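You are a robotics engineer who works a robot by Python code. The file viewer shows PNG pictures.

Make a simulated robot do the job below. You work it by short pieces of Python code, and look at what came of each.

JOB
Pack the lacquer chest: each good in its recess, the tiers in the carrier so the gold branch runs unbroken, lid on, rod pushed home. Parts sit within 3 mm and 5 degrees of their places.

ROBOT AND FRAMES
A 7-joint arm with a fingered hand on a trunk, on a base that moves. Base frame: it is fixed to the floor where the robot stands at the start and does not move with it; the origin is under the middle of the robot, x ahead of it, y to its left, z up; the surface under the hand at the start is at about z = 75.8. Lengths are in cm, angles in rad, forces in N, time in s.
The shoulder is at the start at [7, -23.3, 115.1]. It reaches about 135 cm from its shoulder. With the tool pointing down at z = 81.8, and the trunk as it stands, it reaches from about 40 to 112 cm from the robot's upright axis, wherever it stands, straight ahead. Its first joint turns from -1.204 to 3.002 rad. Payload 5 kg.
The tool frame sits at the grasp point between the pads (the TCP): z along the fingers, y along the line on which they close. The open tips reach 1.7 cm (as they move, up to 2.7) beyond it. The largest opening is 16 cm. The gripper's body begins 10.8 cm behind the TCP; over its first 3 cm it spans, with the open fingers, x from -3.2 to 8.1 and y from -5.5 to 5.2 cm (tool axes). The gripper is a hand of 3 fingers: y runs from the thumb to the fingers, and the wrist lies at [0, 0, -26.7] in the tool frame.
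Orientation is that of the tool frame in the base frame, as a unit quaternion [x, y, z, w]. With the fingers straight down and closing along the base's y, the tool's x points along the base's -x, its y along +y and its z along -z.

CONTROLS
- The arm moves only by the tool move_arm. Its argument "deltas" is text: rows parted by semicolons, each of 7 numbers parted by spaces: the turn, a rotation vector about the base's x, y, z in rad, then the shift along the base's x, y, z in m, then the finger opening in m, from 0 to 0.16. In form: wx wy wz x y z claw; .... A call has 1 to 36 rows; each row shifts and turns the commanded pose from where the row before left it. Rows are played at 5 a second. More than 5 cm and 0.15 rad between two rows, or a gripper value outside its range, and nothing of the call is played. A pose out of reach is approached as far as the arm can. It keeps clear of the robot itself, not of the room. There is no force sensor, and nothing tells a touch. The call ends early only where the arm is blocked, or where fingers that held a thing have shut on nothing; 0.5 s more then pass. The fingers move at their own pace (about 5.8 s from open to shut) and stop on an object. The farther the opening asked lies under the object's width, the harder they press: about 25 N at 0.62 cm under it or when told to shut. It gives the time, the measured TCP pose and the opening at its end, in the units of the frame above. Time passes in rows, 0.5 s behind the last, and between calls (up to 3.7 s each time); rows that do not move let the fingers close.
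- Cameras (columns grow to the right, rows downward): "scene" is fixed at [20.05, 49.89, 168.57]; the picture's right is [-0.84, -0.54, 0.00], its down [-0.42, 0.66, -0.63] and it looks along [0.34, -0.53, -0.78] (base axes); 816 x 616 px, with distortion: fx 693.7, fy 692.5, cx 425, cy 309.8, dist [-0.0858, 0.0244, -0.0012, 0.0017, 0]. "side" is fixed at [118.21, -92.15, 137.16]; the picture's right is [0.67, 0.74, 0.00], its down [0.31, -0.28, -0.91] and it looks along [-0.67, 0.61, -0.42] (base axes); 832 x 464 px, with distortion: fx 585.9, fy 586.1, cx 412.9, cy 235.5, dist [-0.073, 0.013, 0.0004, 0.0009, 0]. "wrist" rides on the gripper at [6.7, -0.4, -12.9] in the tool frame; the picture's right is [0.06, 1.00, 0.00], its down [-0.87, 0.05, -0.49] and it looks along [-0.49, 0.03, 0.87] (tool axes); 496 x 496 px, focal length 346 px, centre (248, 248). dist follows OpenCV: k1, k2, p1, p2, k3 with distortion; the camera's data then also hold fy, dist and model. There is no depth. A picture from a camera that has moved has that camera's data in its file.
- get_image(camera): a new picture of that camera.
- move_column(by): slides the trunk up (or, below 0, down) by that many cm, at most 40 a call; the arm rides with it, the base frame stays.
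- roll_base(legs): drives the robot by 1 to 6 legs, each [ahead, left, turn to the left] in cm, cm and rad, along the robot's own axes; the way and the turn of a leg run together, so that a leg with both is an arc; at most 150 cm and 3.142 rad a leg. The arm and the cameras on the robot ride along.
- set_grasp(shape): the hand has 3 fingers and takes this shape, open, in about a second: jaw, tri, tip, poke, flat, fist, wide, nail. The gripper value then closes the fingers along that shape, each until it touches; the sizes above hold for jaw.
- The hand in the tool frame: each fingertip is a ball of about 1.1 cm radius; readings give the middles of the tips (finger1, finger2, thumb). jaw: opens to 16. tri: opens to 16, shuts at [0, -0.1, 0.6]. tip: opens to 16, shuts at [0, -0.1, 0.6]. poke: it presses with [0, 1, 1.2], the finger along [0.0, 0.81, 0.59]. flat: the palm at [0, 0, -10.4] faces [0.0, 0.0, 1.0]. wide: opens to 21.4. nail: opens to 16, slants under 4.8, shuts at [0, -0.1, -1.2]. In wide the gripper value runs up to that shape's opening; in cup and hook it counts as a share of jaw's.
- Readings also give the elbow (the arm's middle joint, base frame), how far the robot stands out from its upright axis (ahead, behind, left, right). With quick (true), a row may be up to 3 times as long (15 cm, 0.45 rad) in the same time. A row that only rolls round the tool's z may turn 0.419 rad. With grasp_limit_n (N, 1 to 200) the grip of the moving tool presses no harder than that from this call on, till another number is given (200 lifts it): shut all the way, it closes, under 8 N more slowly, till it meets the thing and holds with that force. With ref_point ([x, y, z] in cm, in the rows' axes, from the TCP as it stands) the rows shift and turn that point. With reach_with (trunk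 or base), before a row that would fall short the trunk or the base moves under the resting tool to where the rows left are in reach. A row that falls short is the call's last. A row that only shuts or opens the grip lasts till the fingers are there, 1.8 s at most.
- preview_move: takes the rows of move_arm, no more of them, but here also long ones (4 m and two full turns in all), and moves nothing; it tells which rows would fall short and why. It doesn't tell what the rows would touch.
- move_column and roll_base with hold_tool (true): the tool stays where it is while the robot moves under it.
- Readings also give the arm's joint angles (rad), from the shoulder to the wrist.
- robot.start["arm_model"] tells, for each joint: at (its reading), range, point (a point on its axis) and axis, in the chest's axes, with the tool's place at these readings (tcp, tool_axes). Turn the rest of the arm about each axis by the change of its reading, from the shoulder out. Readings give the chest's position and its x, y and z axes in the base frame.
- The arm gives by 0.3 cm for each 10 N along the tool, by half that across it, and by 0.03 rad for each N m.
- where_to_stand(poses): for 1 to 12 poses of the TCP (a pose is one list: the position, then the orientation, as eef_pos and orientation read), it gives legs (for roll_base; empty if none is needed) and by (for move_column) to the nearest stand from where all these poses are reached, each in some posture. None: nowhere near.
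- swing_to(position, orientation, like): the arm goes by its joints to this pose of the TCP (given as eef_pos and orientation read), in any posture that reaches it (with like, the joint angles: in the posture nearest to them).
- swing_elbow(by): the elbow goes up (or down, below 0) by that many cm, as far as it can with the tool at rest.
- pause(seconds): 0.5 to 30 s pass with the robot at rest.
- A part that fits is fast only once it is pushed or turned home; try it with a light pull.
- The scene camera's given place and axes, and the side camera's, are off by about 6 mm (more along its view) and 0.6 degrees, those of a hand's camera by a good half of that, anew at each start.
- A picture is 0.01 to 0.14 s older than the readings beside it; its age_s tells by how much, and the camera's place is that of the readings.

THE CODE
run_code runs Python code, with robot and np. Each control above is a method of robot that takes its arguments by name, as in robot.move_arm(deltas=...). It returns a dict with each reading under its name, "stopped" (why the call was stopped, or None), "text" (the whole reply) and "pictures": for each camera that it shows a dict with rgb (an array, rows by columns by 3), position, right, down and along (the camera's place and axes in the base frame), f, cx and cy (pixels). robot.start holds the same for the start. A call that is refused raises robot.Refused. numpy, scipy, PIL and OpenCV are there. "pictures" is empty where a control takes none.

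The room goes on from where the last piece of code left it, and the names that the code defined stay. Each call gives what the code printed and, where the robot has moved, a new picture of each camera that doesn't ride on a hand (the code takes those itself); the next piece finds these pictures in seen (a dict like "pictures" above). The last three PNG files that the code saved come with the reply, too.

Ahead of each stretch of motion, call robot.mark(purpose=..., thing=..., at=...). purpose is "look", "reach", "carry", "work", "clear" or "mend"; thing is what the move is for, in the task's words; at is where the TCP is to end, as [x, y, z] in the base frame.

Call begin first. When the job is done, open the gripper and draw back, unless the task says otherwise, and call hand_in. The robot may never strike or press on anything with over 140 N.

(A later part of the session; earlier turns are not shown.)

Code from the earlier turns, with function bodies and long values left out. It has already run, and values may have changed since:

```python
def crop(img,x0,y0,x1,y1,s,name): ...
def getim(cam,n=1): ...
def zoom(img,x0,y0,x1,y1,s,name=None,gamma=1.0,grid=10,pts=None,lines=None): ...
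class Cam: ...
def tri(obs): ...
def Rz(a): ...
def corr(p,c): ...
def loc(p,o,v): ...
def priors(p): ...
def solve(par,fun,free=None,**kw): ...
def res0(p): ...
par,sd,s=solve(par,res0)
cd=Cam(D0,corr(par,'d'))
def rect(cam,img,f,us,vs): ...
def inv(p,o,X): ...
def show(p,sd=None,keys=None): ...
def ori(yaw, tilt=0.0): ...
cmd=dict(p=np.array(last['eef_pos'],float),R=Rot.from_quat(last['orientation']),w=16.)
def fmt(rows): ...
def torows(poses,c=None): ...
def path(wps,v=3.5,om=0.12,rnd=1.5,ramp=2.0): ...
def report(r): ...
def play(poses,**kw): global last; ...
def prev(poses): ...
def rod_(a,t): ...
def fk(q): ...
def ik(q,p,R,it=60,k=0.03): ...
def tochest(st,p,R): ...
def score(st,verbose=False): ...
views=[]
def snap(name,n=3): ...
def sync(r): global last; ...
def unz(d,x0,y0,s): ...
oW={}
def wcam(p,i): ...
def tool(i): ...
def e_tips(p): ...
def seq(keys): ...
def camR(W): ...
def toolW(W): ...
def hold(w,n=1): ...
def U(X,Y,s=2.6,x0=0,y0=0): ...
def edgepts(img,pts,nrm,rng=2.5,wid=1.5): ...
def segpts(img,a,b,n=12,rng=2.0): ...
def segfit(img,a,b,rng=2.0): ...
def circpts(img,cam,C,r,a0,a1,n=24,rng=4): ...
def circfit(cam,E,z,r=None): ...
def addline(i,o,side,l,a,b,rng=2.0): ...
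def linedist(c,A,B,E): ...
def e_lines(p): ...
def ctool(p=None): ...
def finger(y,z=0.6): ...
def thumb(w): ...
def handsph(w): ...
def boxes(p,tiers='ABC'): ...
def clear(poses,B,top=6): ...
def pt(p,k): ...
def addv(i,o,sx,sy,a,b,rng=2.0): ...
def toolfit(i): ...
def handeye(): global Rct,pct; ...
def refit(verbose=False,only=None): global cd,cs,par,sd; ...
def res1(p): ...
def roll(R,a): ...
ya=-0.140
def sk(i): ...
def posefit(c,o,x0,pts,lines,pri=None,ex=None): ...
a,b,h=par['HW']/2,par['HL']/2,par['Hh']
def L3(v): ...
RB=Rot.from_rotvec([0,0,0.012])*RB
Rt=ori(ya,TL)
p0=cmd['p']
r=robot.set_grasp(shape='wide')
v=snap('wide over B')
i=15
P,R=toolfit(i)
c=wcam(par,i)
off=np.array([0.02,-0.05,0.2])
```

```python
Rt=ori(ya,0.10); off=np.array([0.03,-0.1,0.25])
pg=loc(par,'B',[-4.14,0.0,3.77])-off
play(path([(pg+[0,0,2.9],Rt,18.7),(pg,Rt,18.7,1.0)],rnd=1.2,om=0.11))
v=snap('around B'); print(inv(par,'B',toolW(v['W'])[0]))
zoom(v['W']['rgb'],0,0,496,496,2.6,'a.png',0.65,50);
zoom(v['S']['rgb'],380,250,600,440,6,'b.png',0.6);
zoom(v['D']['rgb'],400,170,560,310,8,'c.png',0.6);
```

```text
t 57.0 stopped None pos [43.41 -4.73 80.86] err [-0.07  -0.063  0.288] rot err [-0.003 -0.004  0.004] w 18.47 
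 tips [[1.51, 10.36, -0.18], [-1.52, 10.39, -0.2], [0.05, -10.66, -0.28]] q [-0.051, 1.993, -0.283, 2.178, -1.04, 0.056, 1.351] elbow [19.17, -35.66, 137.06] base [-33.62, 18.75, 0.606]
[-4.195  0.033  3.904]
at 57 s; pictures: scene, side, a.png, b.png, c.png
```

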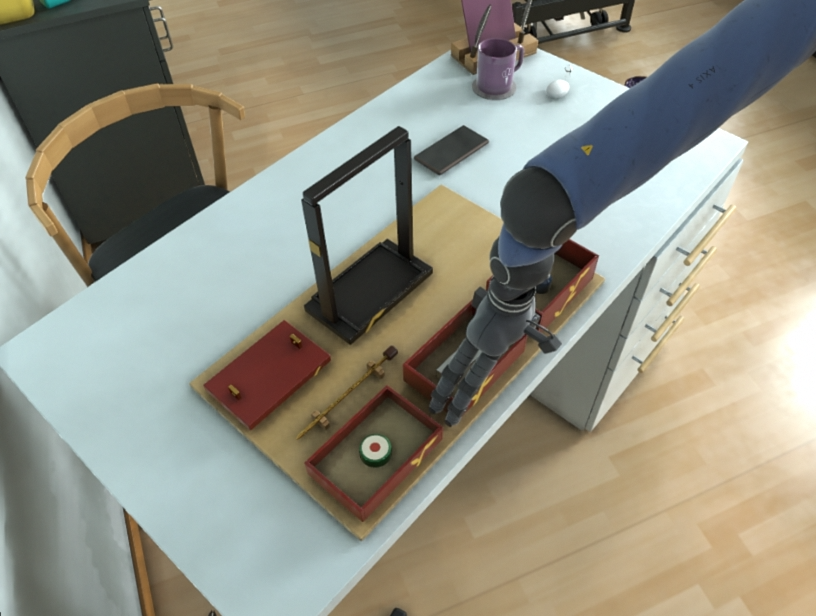

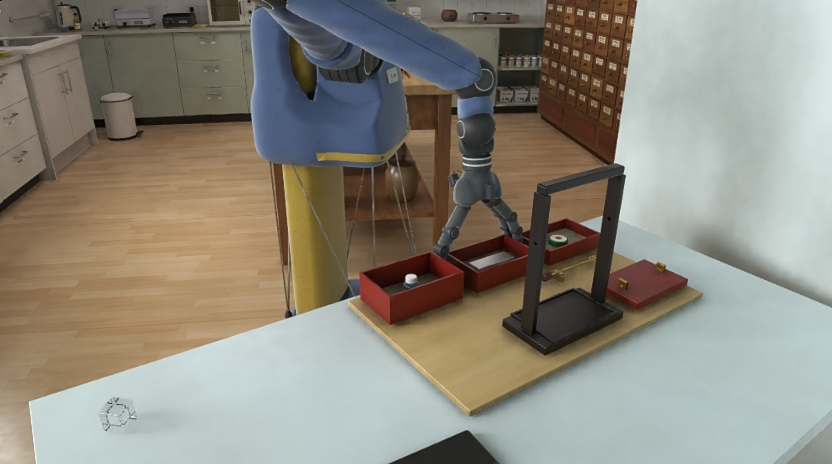

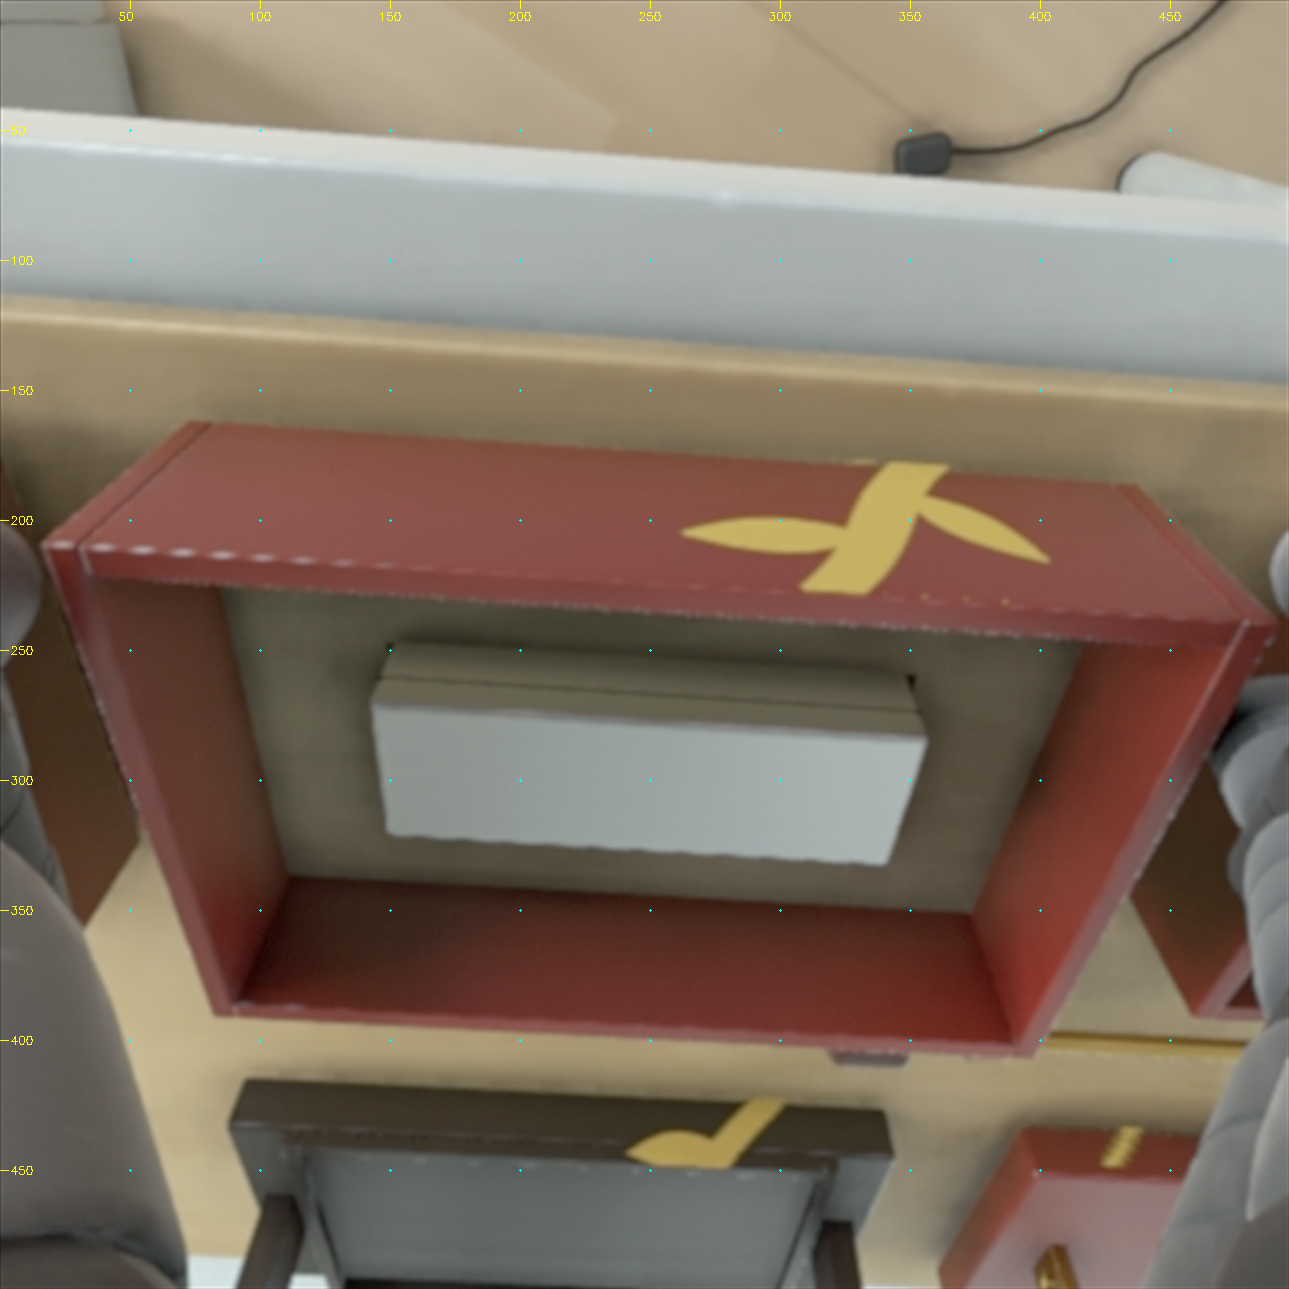

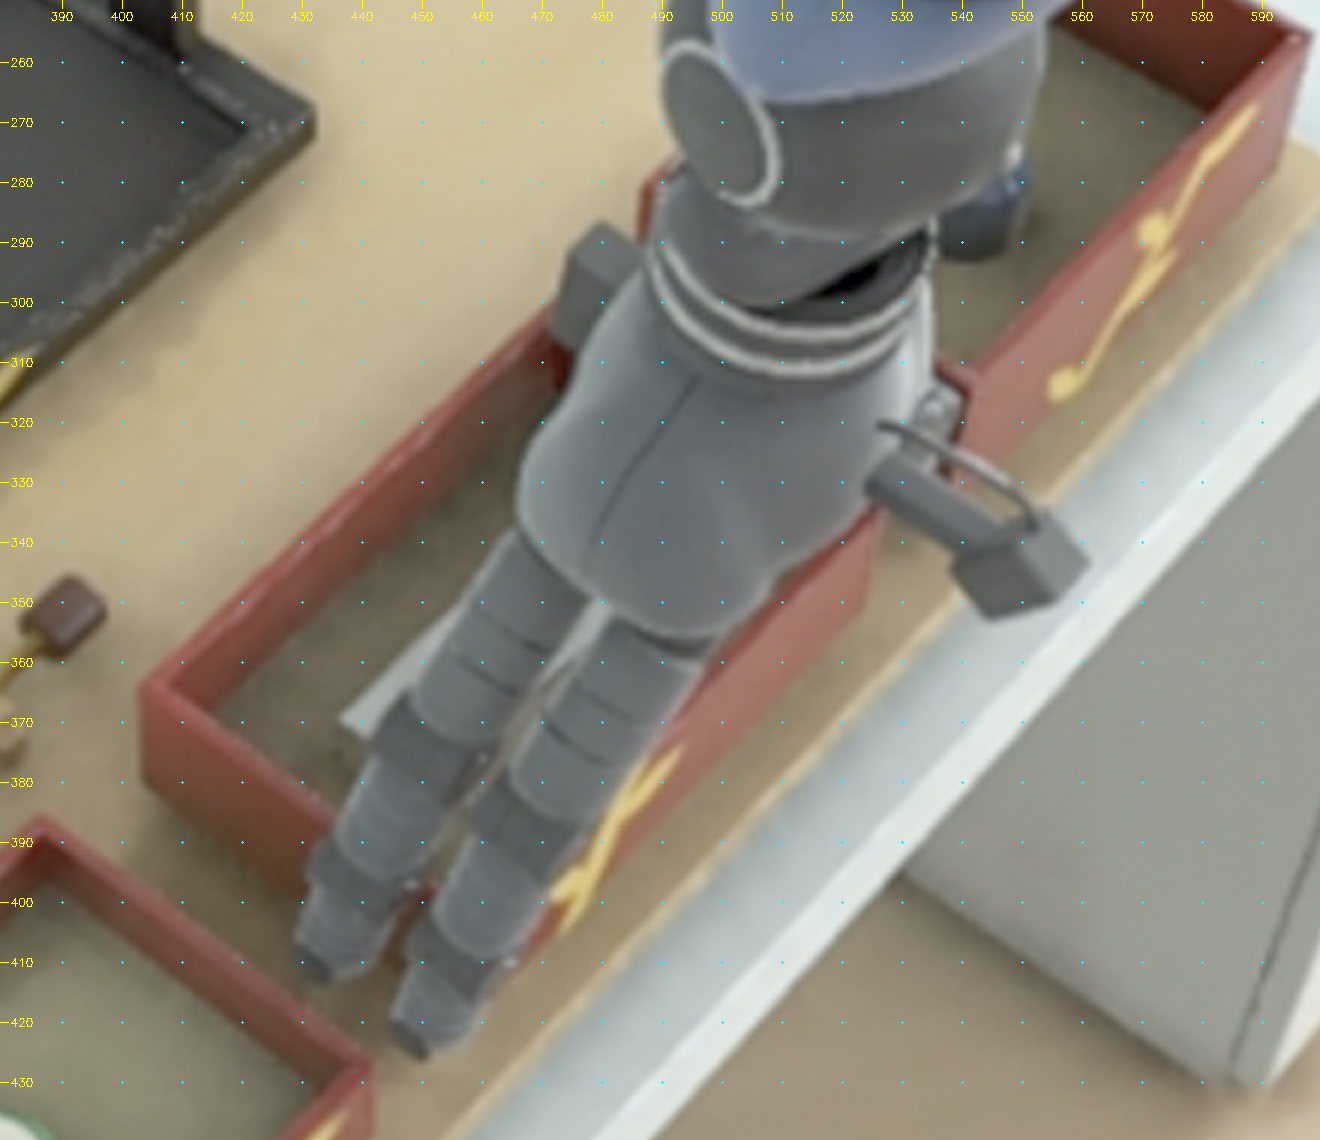

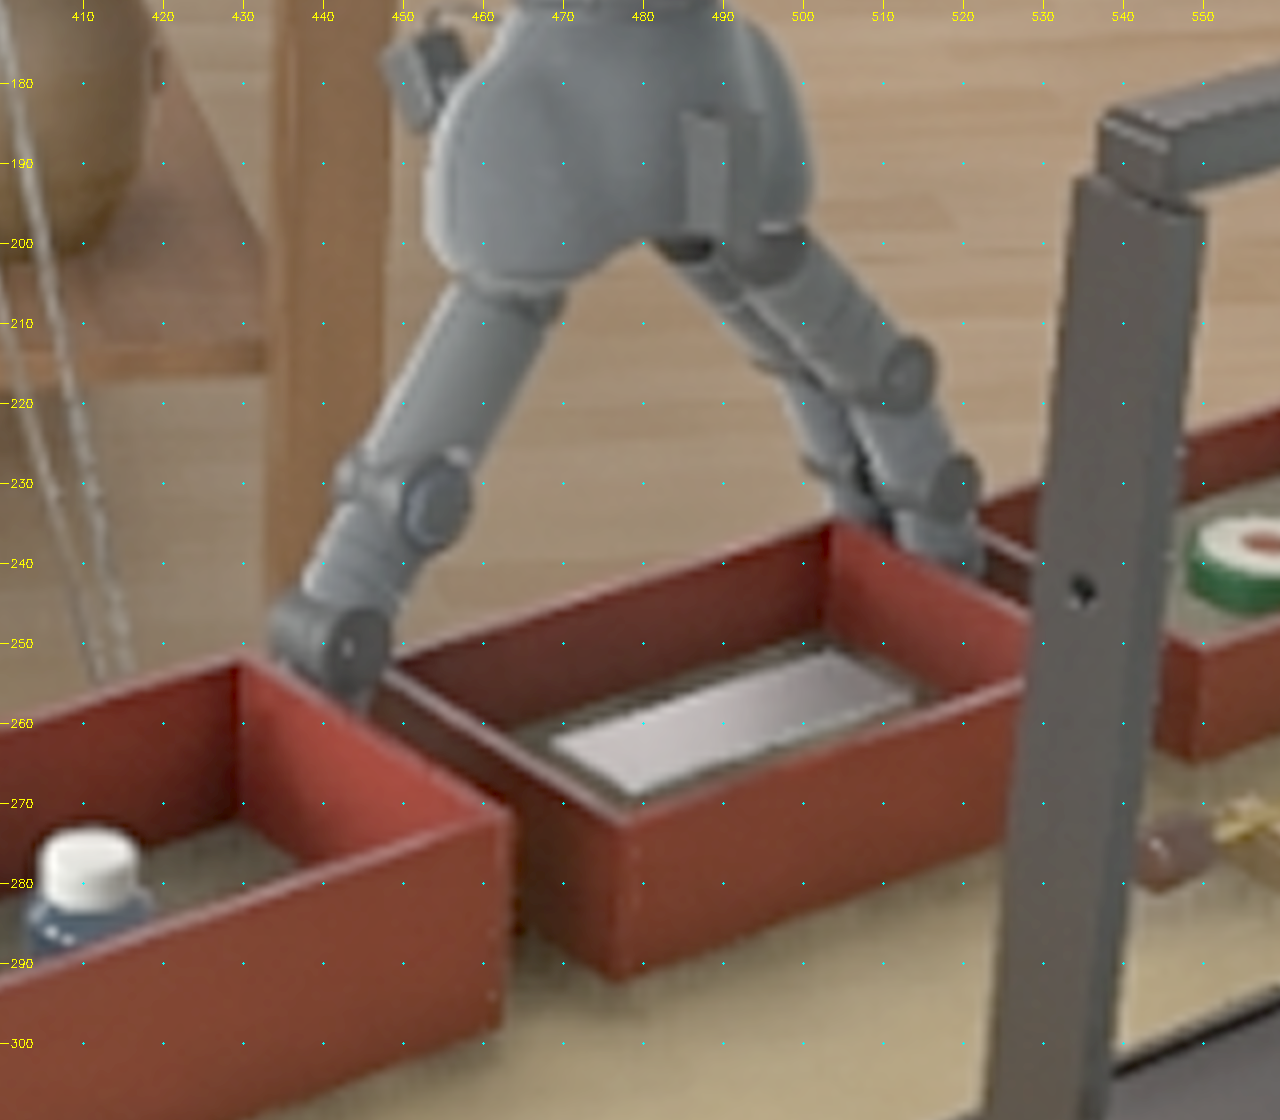

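```python
i=16
oW[i]=unz({('B',-1,-1,'t'):(41,542),('B',-1,-1,'b'):(190,420),('B',-1,1,'t'):(1278,625),('B',-1,1,'b'):(1136,486),('B',1,-1,'t'):(217,1015),('B',1,1,'t'):(1034,1058),('Bi',1,-1,'b'):(288,876),('Bi',1,1,'b'):(972,913),
('K',-1,-1,'b'):(245,1079),('K',-1,-1,'t'):(229,1123),('K',-1,1,'b'):(884,1110),('K',-1,1,'t'):(896,1156),('L',-1,-1,'b'):(1018,1127),('C',1,-1,'t'):(1196,1018)},0,0,2.6)
refit(only=sk(i))
P,R=toolfit(i); print(inv(par,'B',P),P-cmd['p'],(R*cmd['R'].inv()).as_rotvec())
d=np.array([-4.12,0,3.75])-inv(par,'B',P); print(d)
assert np.linalg.norm(d)<0.4
pg=cmd['p']+L3([d[0],0,d[2]])
play([(pg,Rt,18.4)]+[(pg,Rt,16.0)]*4,grasp_limit_n=25)
v=snap('B gripped'); print(inv(par,'B',toolW(v['W'])[0]))
zoom(v['W']['rgb'],0,0,496,496,2.6,'a.png',0.65,50);
```

```text
rms 0.9833535048387154
16 [-0.093 -0.058  0.089  0.669 -0.599  0.68 ] [(('B', -1, -1, 't'), array([1. , 0.7])), (('B', -1, -1, 'b'), array([-0.4,  0.1])), (('B', -1, 1, 't'), array([ 0.2, -0.2])), (('B', -1, 1, 'b'), array([ 0.4, -0.1])), (('B', 1, -1, 't'), array([-1.7,  0.5])), (('B', 1, 1, 't'), array([-0.5,  0.5])), (('Bi', 1, -1, 'b'), array([ 0.7, -1.5])), (('Bi', 1, 1, 'b'), array([-0.9, -0.9])), (('K', -1, -1, 'b'), array([ 0.2, -0.6])), (('K', -1, -1, 't'), array([-0.6,  0.1])), (('K', -1, 1, 'b'), array([ 0.2, -0.1])), (('K', -1, 1, 't'), array([-0.7,  0.1])), (('L', -1, -1, 'b'), array([1.2, 0.4])), (('C', 1, -1, 't'), array([-0.3, -0.2]))] []
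[-4.192 -0.069  3.794] [-0.031 -0.161  0.274] [-0.002 -0.004  0.003]
[ 0.072  0.069 -0.044]
t 58.5 stopped None pos [43.41 -4.77 80.82] err [-0.141 -0.093  0.292] rot err [-0.006 -0.004  0.005] w 17.18 
 tips [[1.59, 9.47, 0.31], [-1.49, 9.52, 0.33], [0.03, -9.5, 0.15]] q [-0.051, 1.993, -0.283, 2.176, -1.04, 0.056, 1.347] elbow [19.17, -35.66, 137.06] base [-33.62, 18.75, 0.606]
[-4.191 -0.011  3.863]
at 59 s; pictures: scene, side, a.png
```

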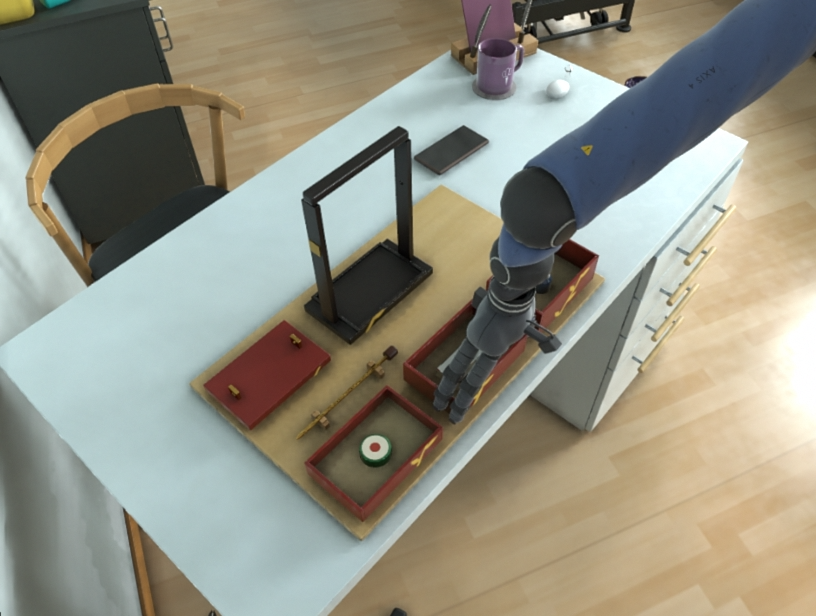

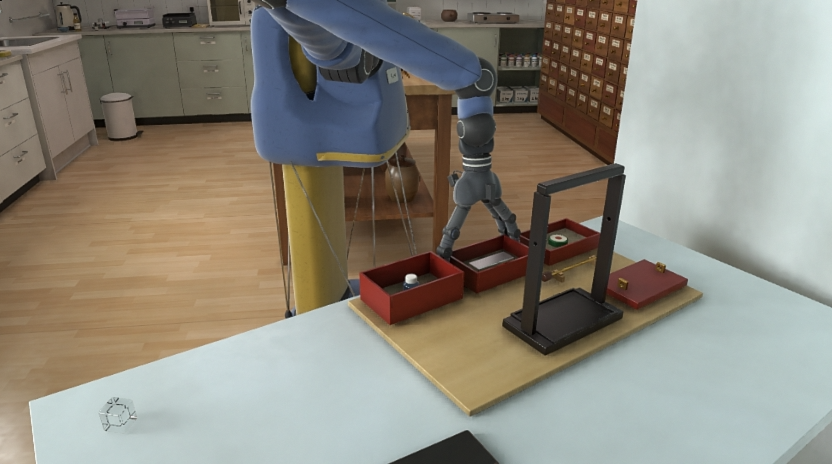

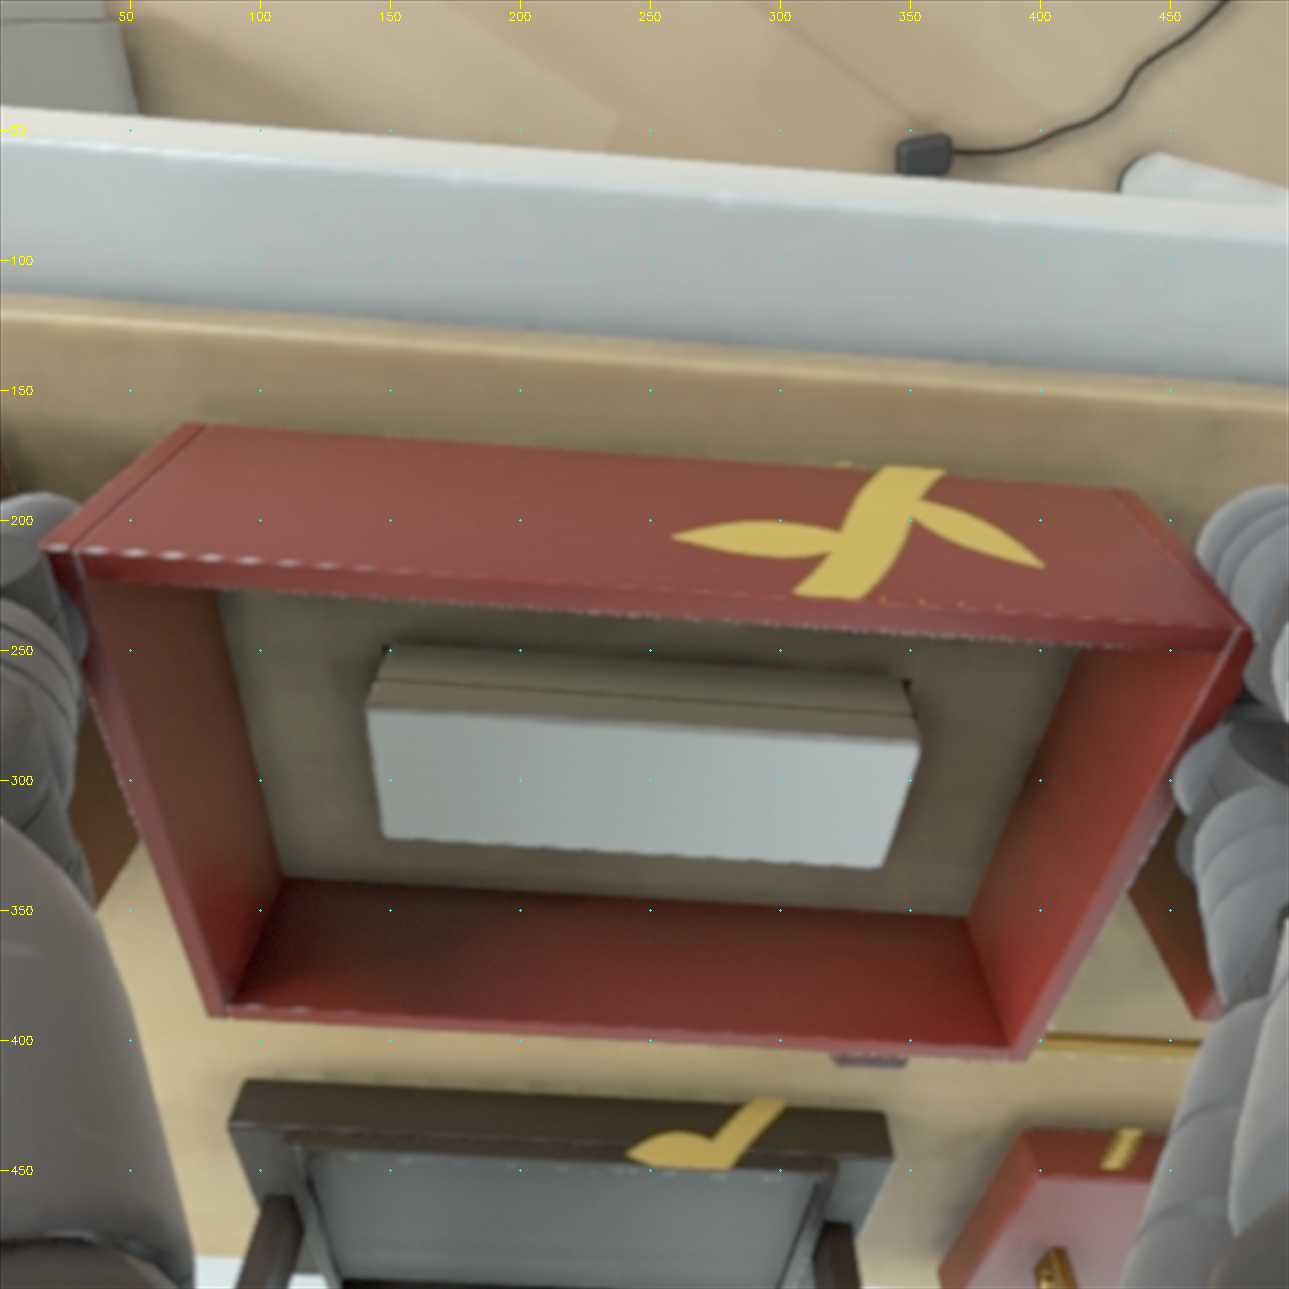

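```python
robot.mark(purpose='carry',thing='bottom tier (with the bar)',at=list(map(float,loc(par,'K',[-4.25,0,5.4]))))
p0=cmd['p']
play(path([(p0+[0,0,1.5],Rt,16,0.5)],rnd=1.0))
v=snap('B lifted'); print(inv(par,'B',toolW(v['W'])[0]))
zoom(v['W']['rgb'],0,0,496,496,2.6,'a.png',0.65,50);
zoom(v['D']['rgb'],400,170,560,310,8,'c.png',0.6);
```

```text
t 60.0 stopped None pos [43.57 -4.75 82.24] err [ 0.019 -0.073  0.212] rot err [-0.001 -0.004  0.004] w 16.45 
 tips [[1.54, 9.56, 0.42], [-1.46, 9.38, 0.43], [0.01, -9.4, 0.36]] q [-0.031, 2.009, -0.279, 2.18, -1.049, 0.082, 1.351] elbow [18.4, -35.55, 138.06] base [-33.62, 18.75, 0.606]
[-4.086  0.136  5.254]
at 60 s; pictures: scene, side, a.png, c.png
```

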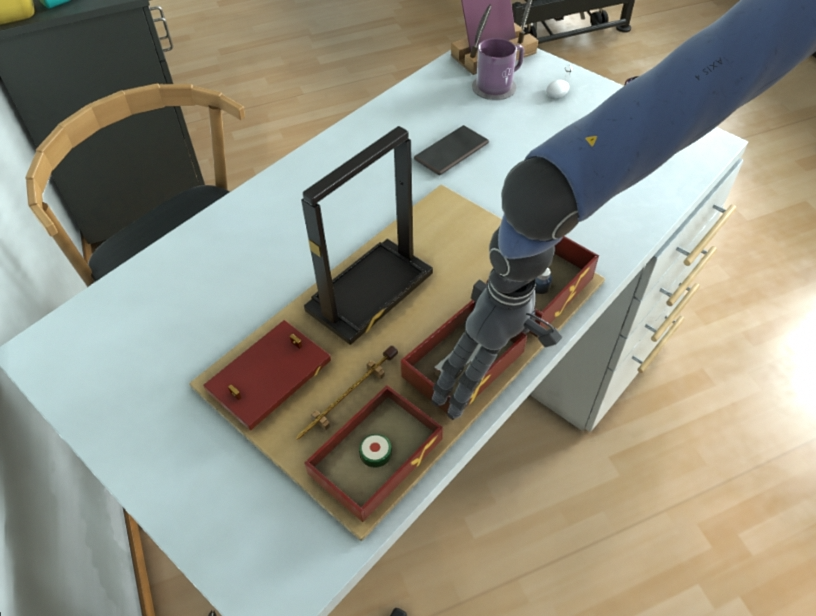

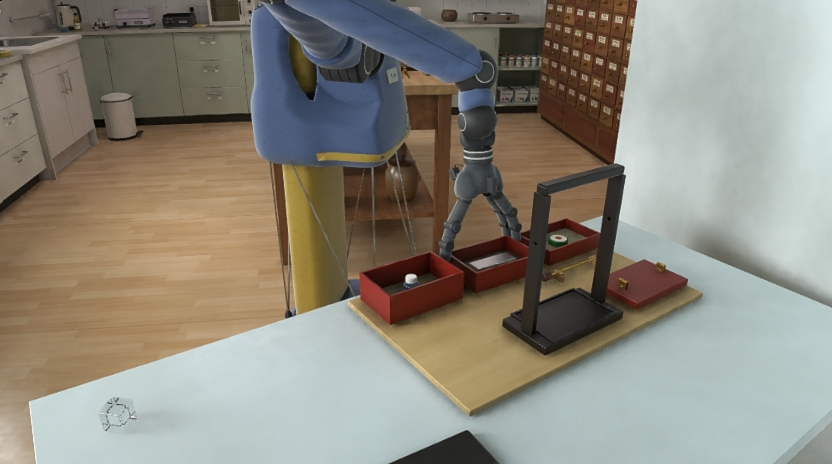

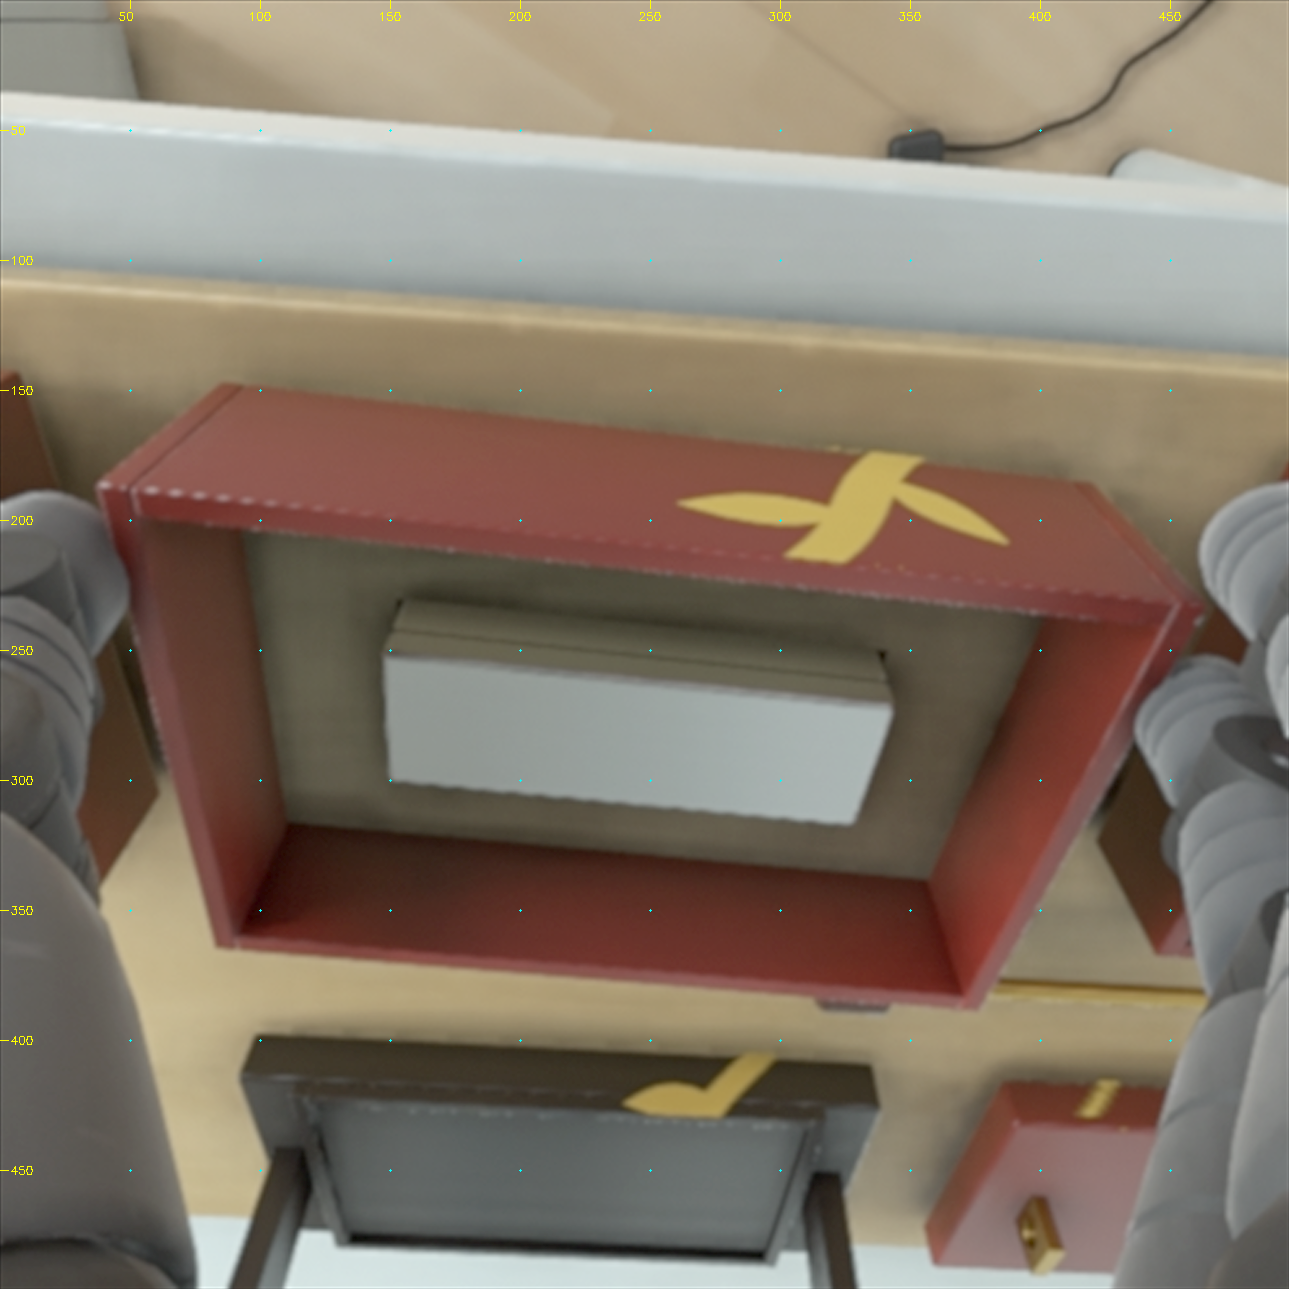

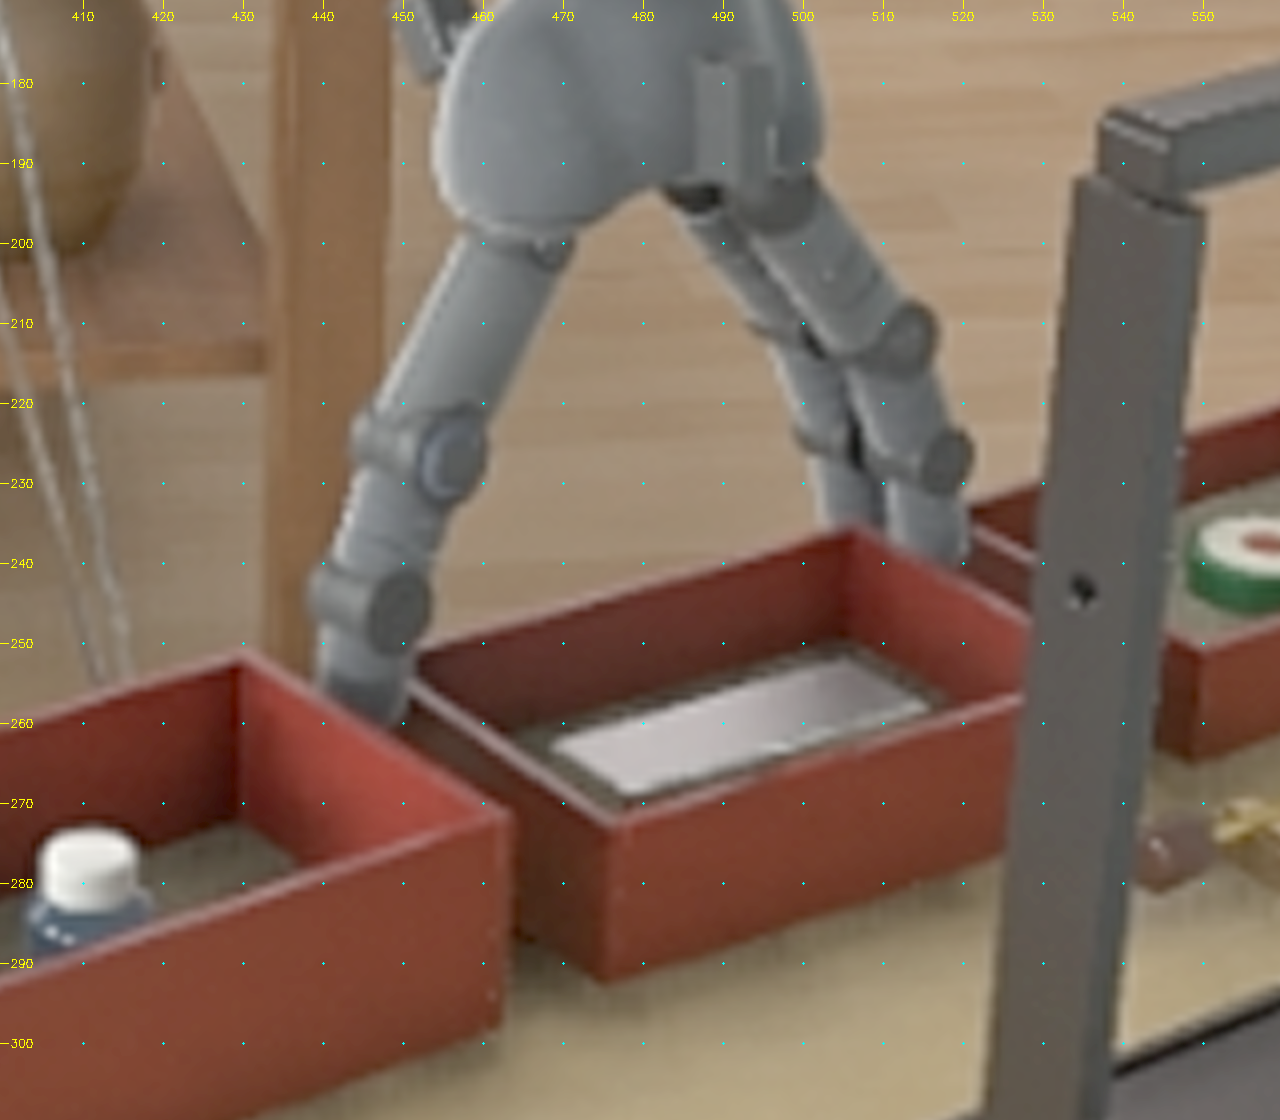

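```python
i=18
oW[i]=unz({('K',-1,-1,'b'):(256,1034),('K',-1,-1,'t'):(241,1076),('K',-1,1,'b'):(871,1065),('K',-1,1,'t'):(882,1108),('L',-1,-1,'b'):(1001,1082),('C',1,-1,'t'):(1157,954),('C',1,-1,'b'):(1097,843),('A',1,1,'b'):(158,791),('A',-1,1,'b'):(18,372),('Kr',1,1,'t'):(774,1266),('Kr',1,-1,'t'):(337,1249),('L',1,-1,'t'):(933,1265)},0,0,2.6)
refit(only=sk(i))
P,R=toolfit(i); print(inv(par,'B',P),P-cmd['p'],(R*cmd['R'].inv()).as_rotvec())
def tc(o,sx,sy,l,inner=False):
    w=par['wall'] if inner else 0
    return np.array([sx*(par['W']/2-w),sy*(par['Ln']/2-w),par['foot']+par['h'+o] if l=='t' else (par['ins'] if inner else par['foot'])])
xB=posefit(wcam(par,i),'B',[0]*6,[(tc('B',-1,-1,'t'),U(95,482)),(tc('B',-1,-1,'b'),U(223,381)),(tc('B',-1,1,'t'),U(1207,607)),(tc('B',-1,1,'b'),U(1091,484)),(tc('B',1,-1,'t'),U(217,947)),(tc('B',1,1,'t'),U(978,1010))],[])
print(finger(1.28),finger(2.3))
```

```text
rms 0.9800902915689813
18 [-0.042  0.036 -0.005  1.517 -0.467 -1.121] [(('K', -1, -1, 'b'), array([-0. , -0.2])), (('K', -1, -1, 't'), array([-0.7, -0.1])), (('K', -1, 1, 'b'), array([ 0.1, -0.2])), (('K', -1, 1, 't'), array([-0.8, -0.3])), (('L', -1, -1, 'b'), array([ 0.6, -0.2])), (('C', 1, -1, 't'), array([0.6, 0.4])), (('C', 1, -1, 'b'), array([ 0.2, -1. ])), (('A', 1, 1, 'b'), array([0.1, 1.5])), (('A', -1, 1, 'b'), array([-0.2,  0.7])), (('Kr', 1, 1, 't'), array([ 0.4, -0. ])), (('Kr', 1, -1, 't'), array([-0.3, -0.9])), (('L', 1, -1, 't'), array([-0.5, -0.2]))] []
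[-4.075  0.088  5.268] [ 0.036 -0.012  0.291] [ 0.    -0.003  0.004]
pose [ 0.317 -0.089 -0.01   0.003  0.003 -0.049] sd [0.022 0.016 0.024 0.005 0.004 0.003] 
res [ 1.3  0.8 -0.8 -0.  -0.5 -0.4  1.  -0.4 -1.4 -0.6  0.   0.5]
[[  3.4   -10.9  ]
 [  4.994  -4.846]
 [  3.297  -1.103]
 [  1.28    0.6  ]] [[  3.4   -10.9  ]
 [  5.649  -5.058]
 [  4.231  -1.201]
 [  2.3     0.6  ]]
at 60 s; pictures: none, as the robot has not moved
```

```python
def moved(p,o,x):
    q=dict(p); X=loc(p,o,[x[0],x[1],0]); q[o+'x'],q[o+'y']=X[:2]; q[o+'a']=p[o+'a']+x[5]; return q
pm=moved(par,'B',xB)
def pinch(yaw,lam): return roll(ori(yaw+np.pi/2),-lam)
lam=0.15; Rp=pinch(pm['Ba'],lam); off=np.array([0.0,-0.05,0.22])
pg=loc(pm,'B',[-5.18,0,4.92-1.5])-Rp.apply([0,-0.04,0.57])-off
robot.mark(purpose='mend',thing='bottom tier (with the bar)',at=list(map(float,pg)))
p0=cmd['p']
play(path([(p0+[0,0,.3],Rt,17.8),(p0+[0,0,4.2],Rt,18.0,1.8)],rnd=1.0))
r=robot.set_grasp(shape='jaw'); last=r; cmd['w']=16.
ps=path([(pg+[0,0,5.0],Rp,3.6),(pg+[0,0,3.0],Rp,2.3),(pg,Rp,2.2,1.0)],rnd=1.2)
clear(ps,boxes(pm))
robot.mark(purpose='reach',thing='bottom tier (with the bar)',at=list(map(float,pg)))
play(ps)
v=snap('B astride'); print(inv(pm,'B',toolW(v['W'])[0]))
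zoom(v['W']['rgb'],0,0,496,496,2.6,'a.png',0.65,50);
zoom(v['D']['rgb'],400,170,560,310,8,'c.png',0.6);
```

```text
t 66.6 stopped None pos [43.64 -4.7  86.46] err [ 0.089 -0.023  0.232] rot err [-0.003 -0.004  0.004] w 18.06 
 tips [[1.56, 10.05, 0.23], [-1.53, 10.02, -0.02], [0.0, -10.12, -0.08]] q [0.024, 2.053, -0.271, 2.183, -1.077, 0.15, 1.356] elbow [16.98, -35.6, 140.31] base [-33.62, 18.75, 0.606]
28 rows [('Bx-1', (0.81, 25, [0.0, -2.3, 0.5])), ('mat', (1.8, 27, [-1.5, 2.1, 0.6])), ('By1', (2.4, 4, [-1.5, 7.9, 0.6])), ('Ay1', (2.66, 0, [0.0, -9.2, 0.5])), ('By-1', (2.69, 0, [0.0, -9.2, 0.5])), ('Ax-1', (2.76, 0, [0.0, -9.2, 0.5]))]
t 73.6 stopped None pos [42.63 -4.55 80.94] err [-0.07  -0.118  0.13 ] rot err [ 0.004 -0.003 -0.003] w 2.25 
 tips [[1.44, 2.11, 0.5], [-1.49, 2.19, 0.57], [-0.03, -2.28, 0.47]] q [-0.086, 2.084, -0.328, 2.229, -0.916, 0.012, -0.119] elbow [18.72, -33.33, 141.26] base [-33.62, 18.75, 0.606]
[-5.215 -0.222  4.003]
at 74 s; pictures: scene, side, a.png, c.png
```

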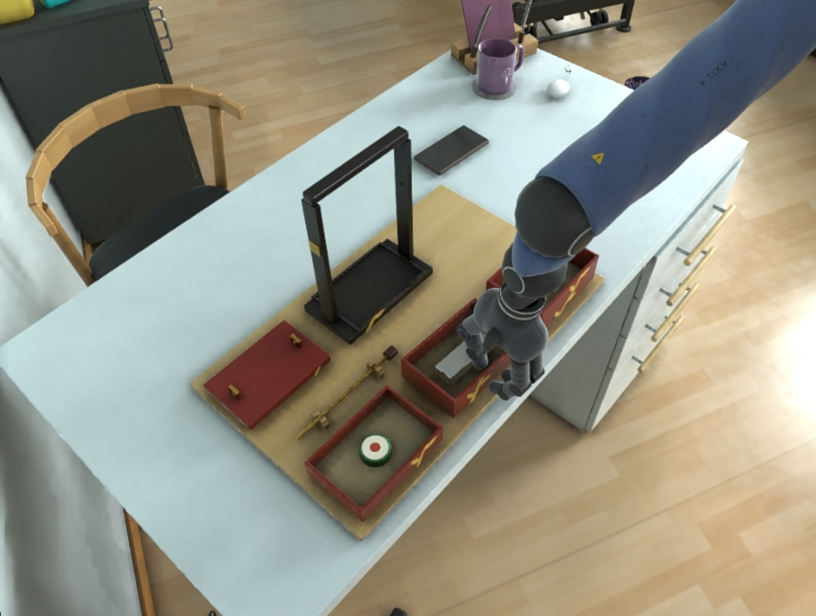

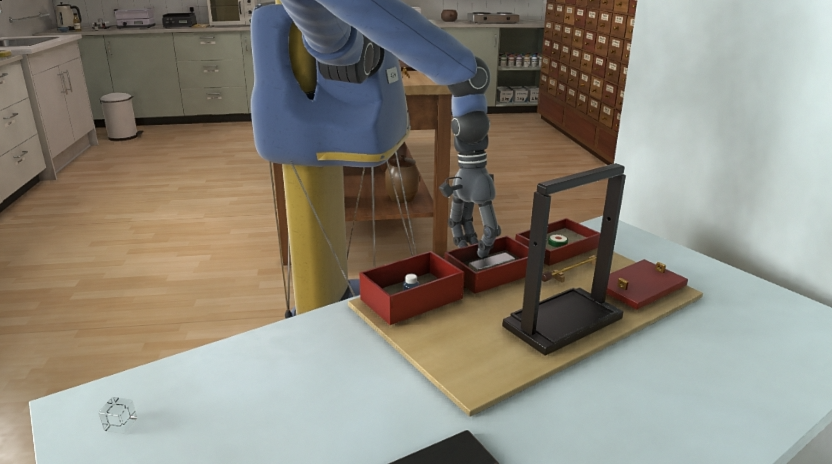

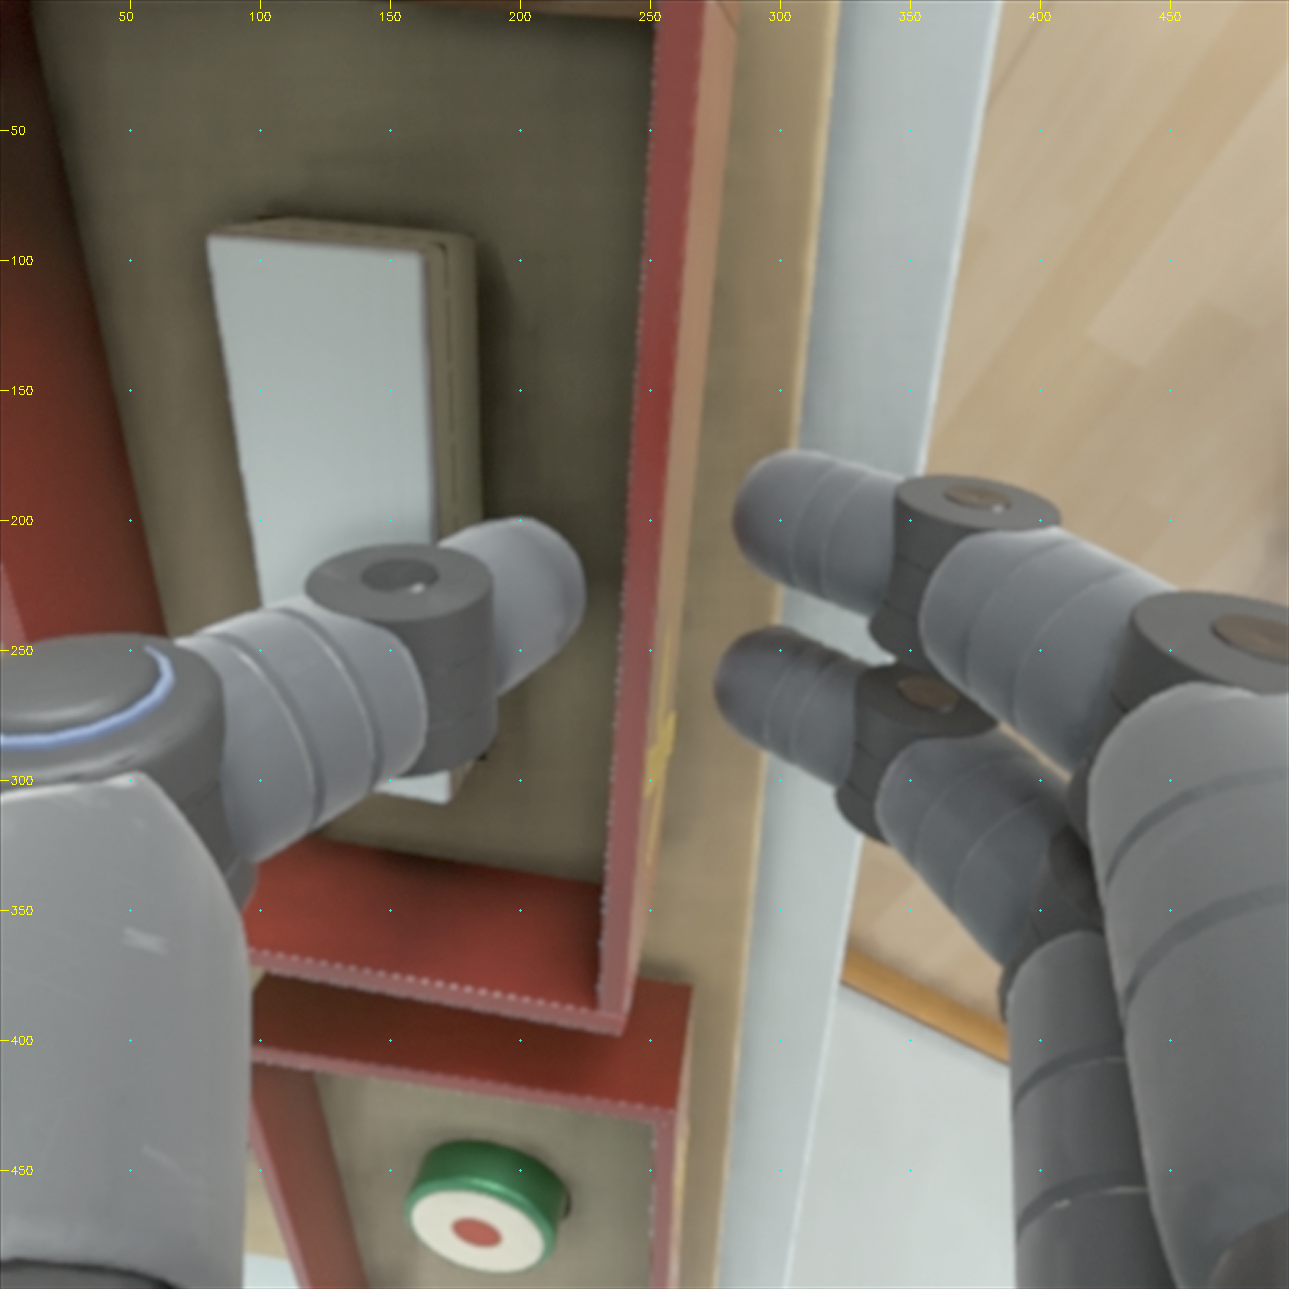

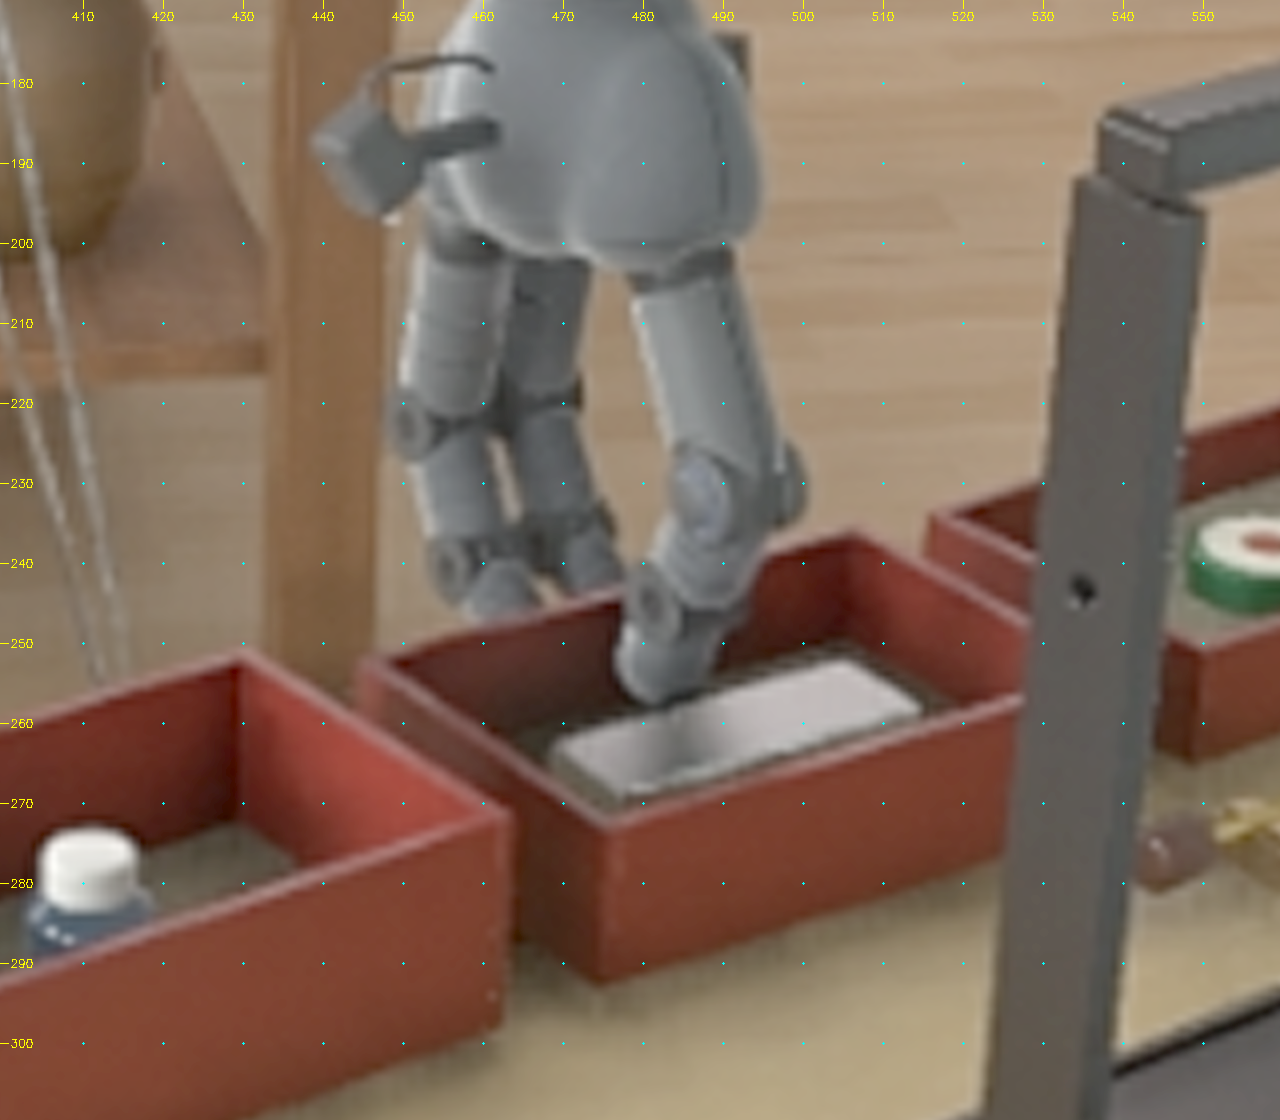

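```python
play(hold(0.0,4),grasp_limit_n=25)
v=snap('B pinched')
robot.mark(purpose='carry',thing='bottom tier (with the bar)',at=list(map(float,loc(par,'K',[-5.3,0,5.6]))))
p0=cmd['p']
play(path([(p0+[0,0,2.0],Rp,0,0.6)],rnd=1.0))
v=snap('B lifted 2'); print(inv(pm,'B',toolW(v['W'])[0]),len(views)-1)
zoom(views[-2]['W']['rgb'],0,0,496,496,2.6,'b.png',0.65,50);
zoom(v['W']['rgb'],0,0,496,496,2.6,'a.png',0.65,50);
zoom(v['D']['rgb'],400,170,560,310,8,'c.png',0.6);
```

```text
t 75.5 stopped None pos [42.79 -4.51 81.03] err [ 0.09  -0.078  0.22 ] rot err [ 0.004  0.    -0.001] w 0.1 
 tips [[1.52, 1.24, 0.62], [-1.47, 1.19, 0.69], [-0.05, -0.99, 0.46]] q [-0.087, 2.084, -0.325, 2.225, -0.916, 0.016, -0.119] elbow [18.65, -33.49, 141.2] base [-33.62, 18.75, 0.606]
t 77.0 stopped None pos [42.79 -4.37 83.03] err [0.09  0.062 0.22 ] rot err [ 0.007  0.003 -0.001] w 0.1 
 tips [[1.52, 1.24, 0.62], [-1.47, 1.19, 0.69], [-0.05, -0.99, 0.46]] q [-0.059, 2.115, -0.326, 2.234, -0.918, 0.054, -0.112] elbow [17.52, -32.61, 143.26] base [-33.62, 18.75, 0.606]
[-5.376  0.112  6.058] 21
at 77 s; pictures: scene, side, b.png, a.png, c.png
```

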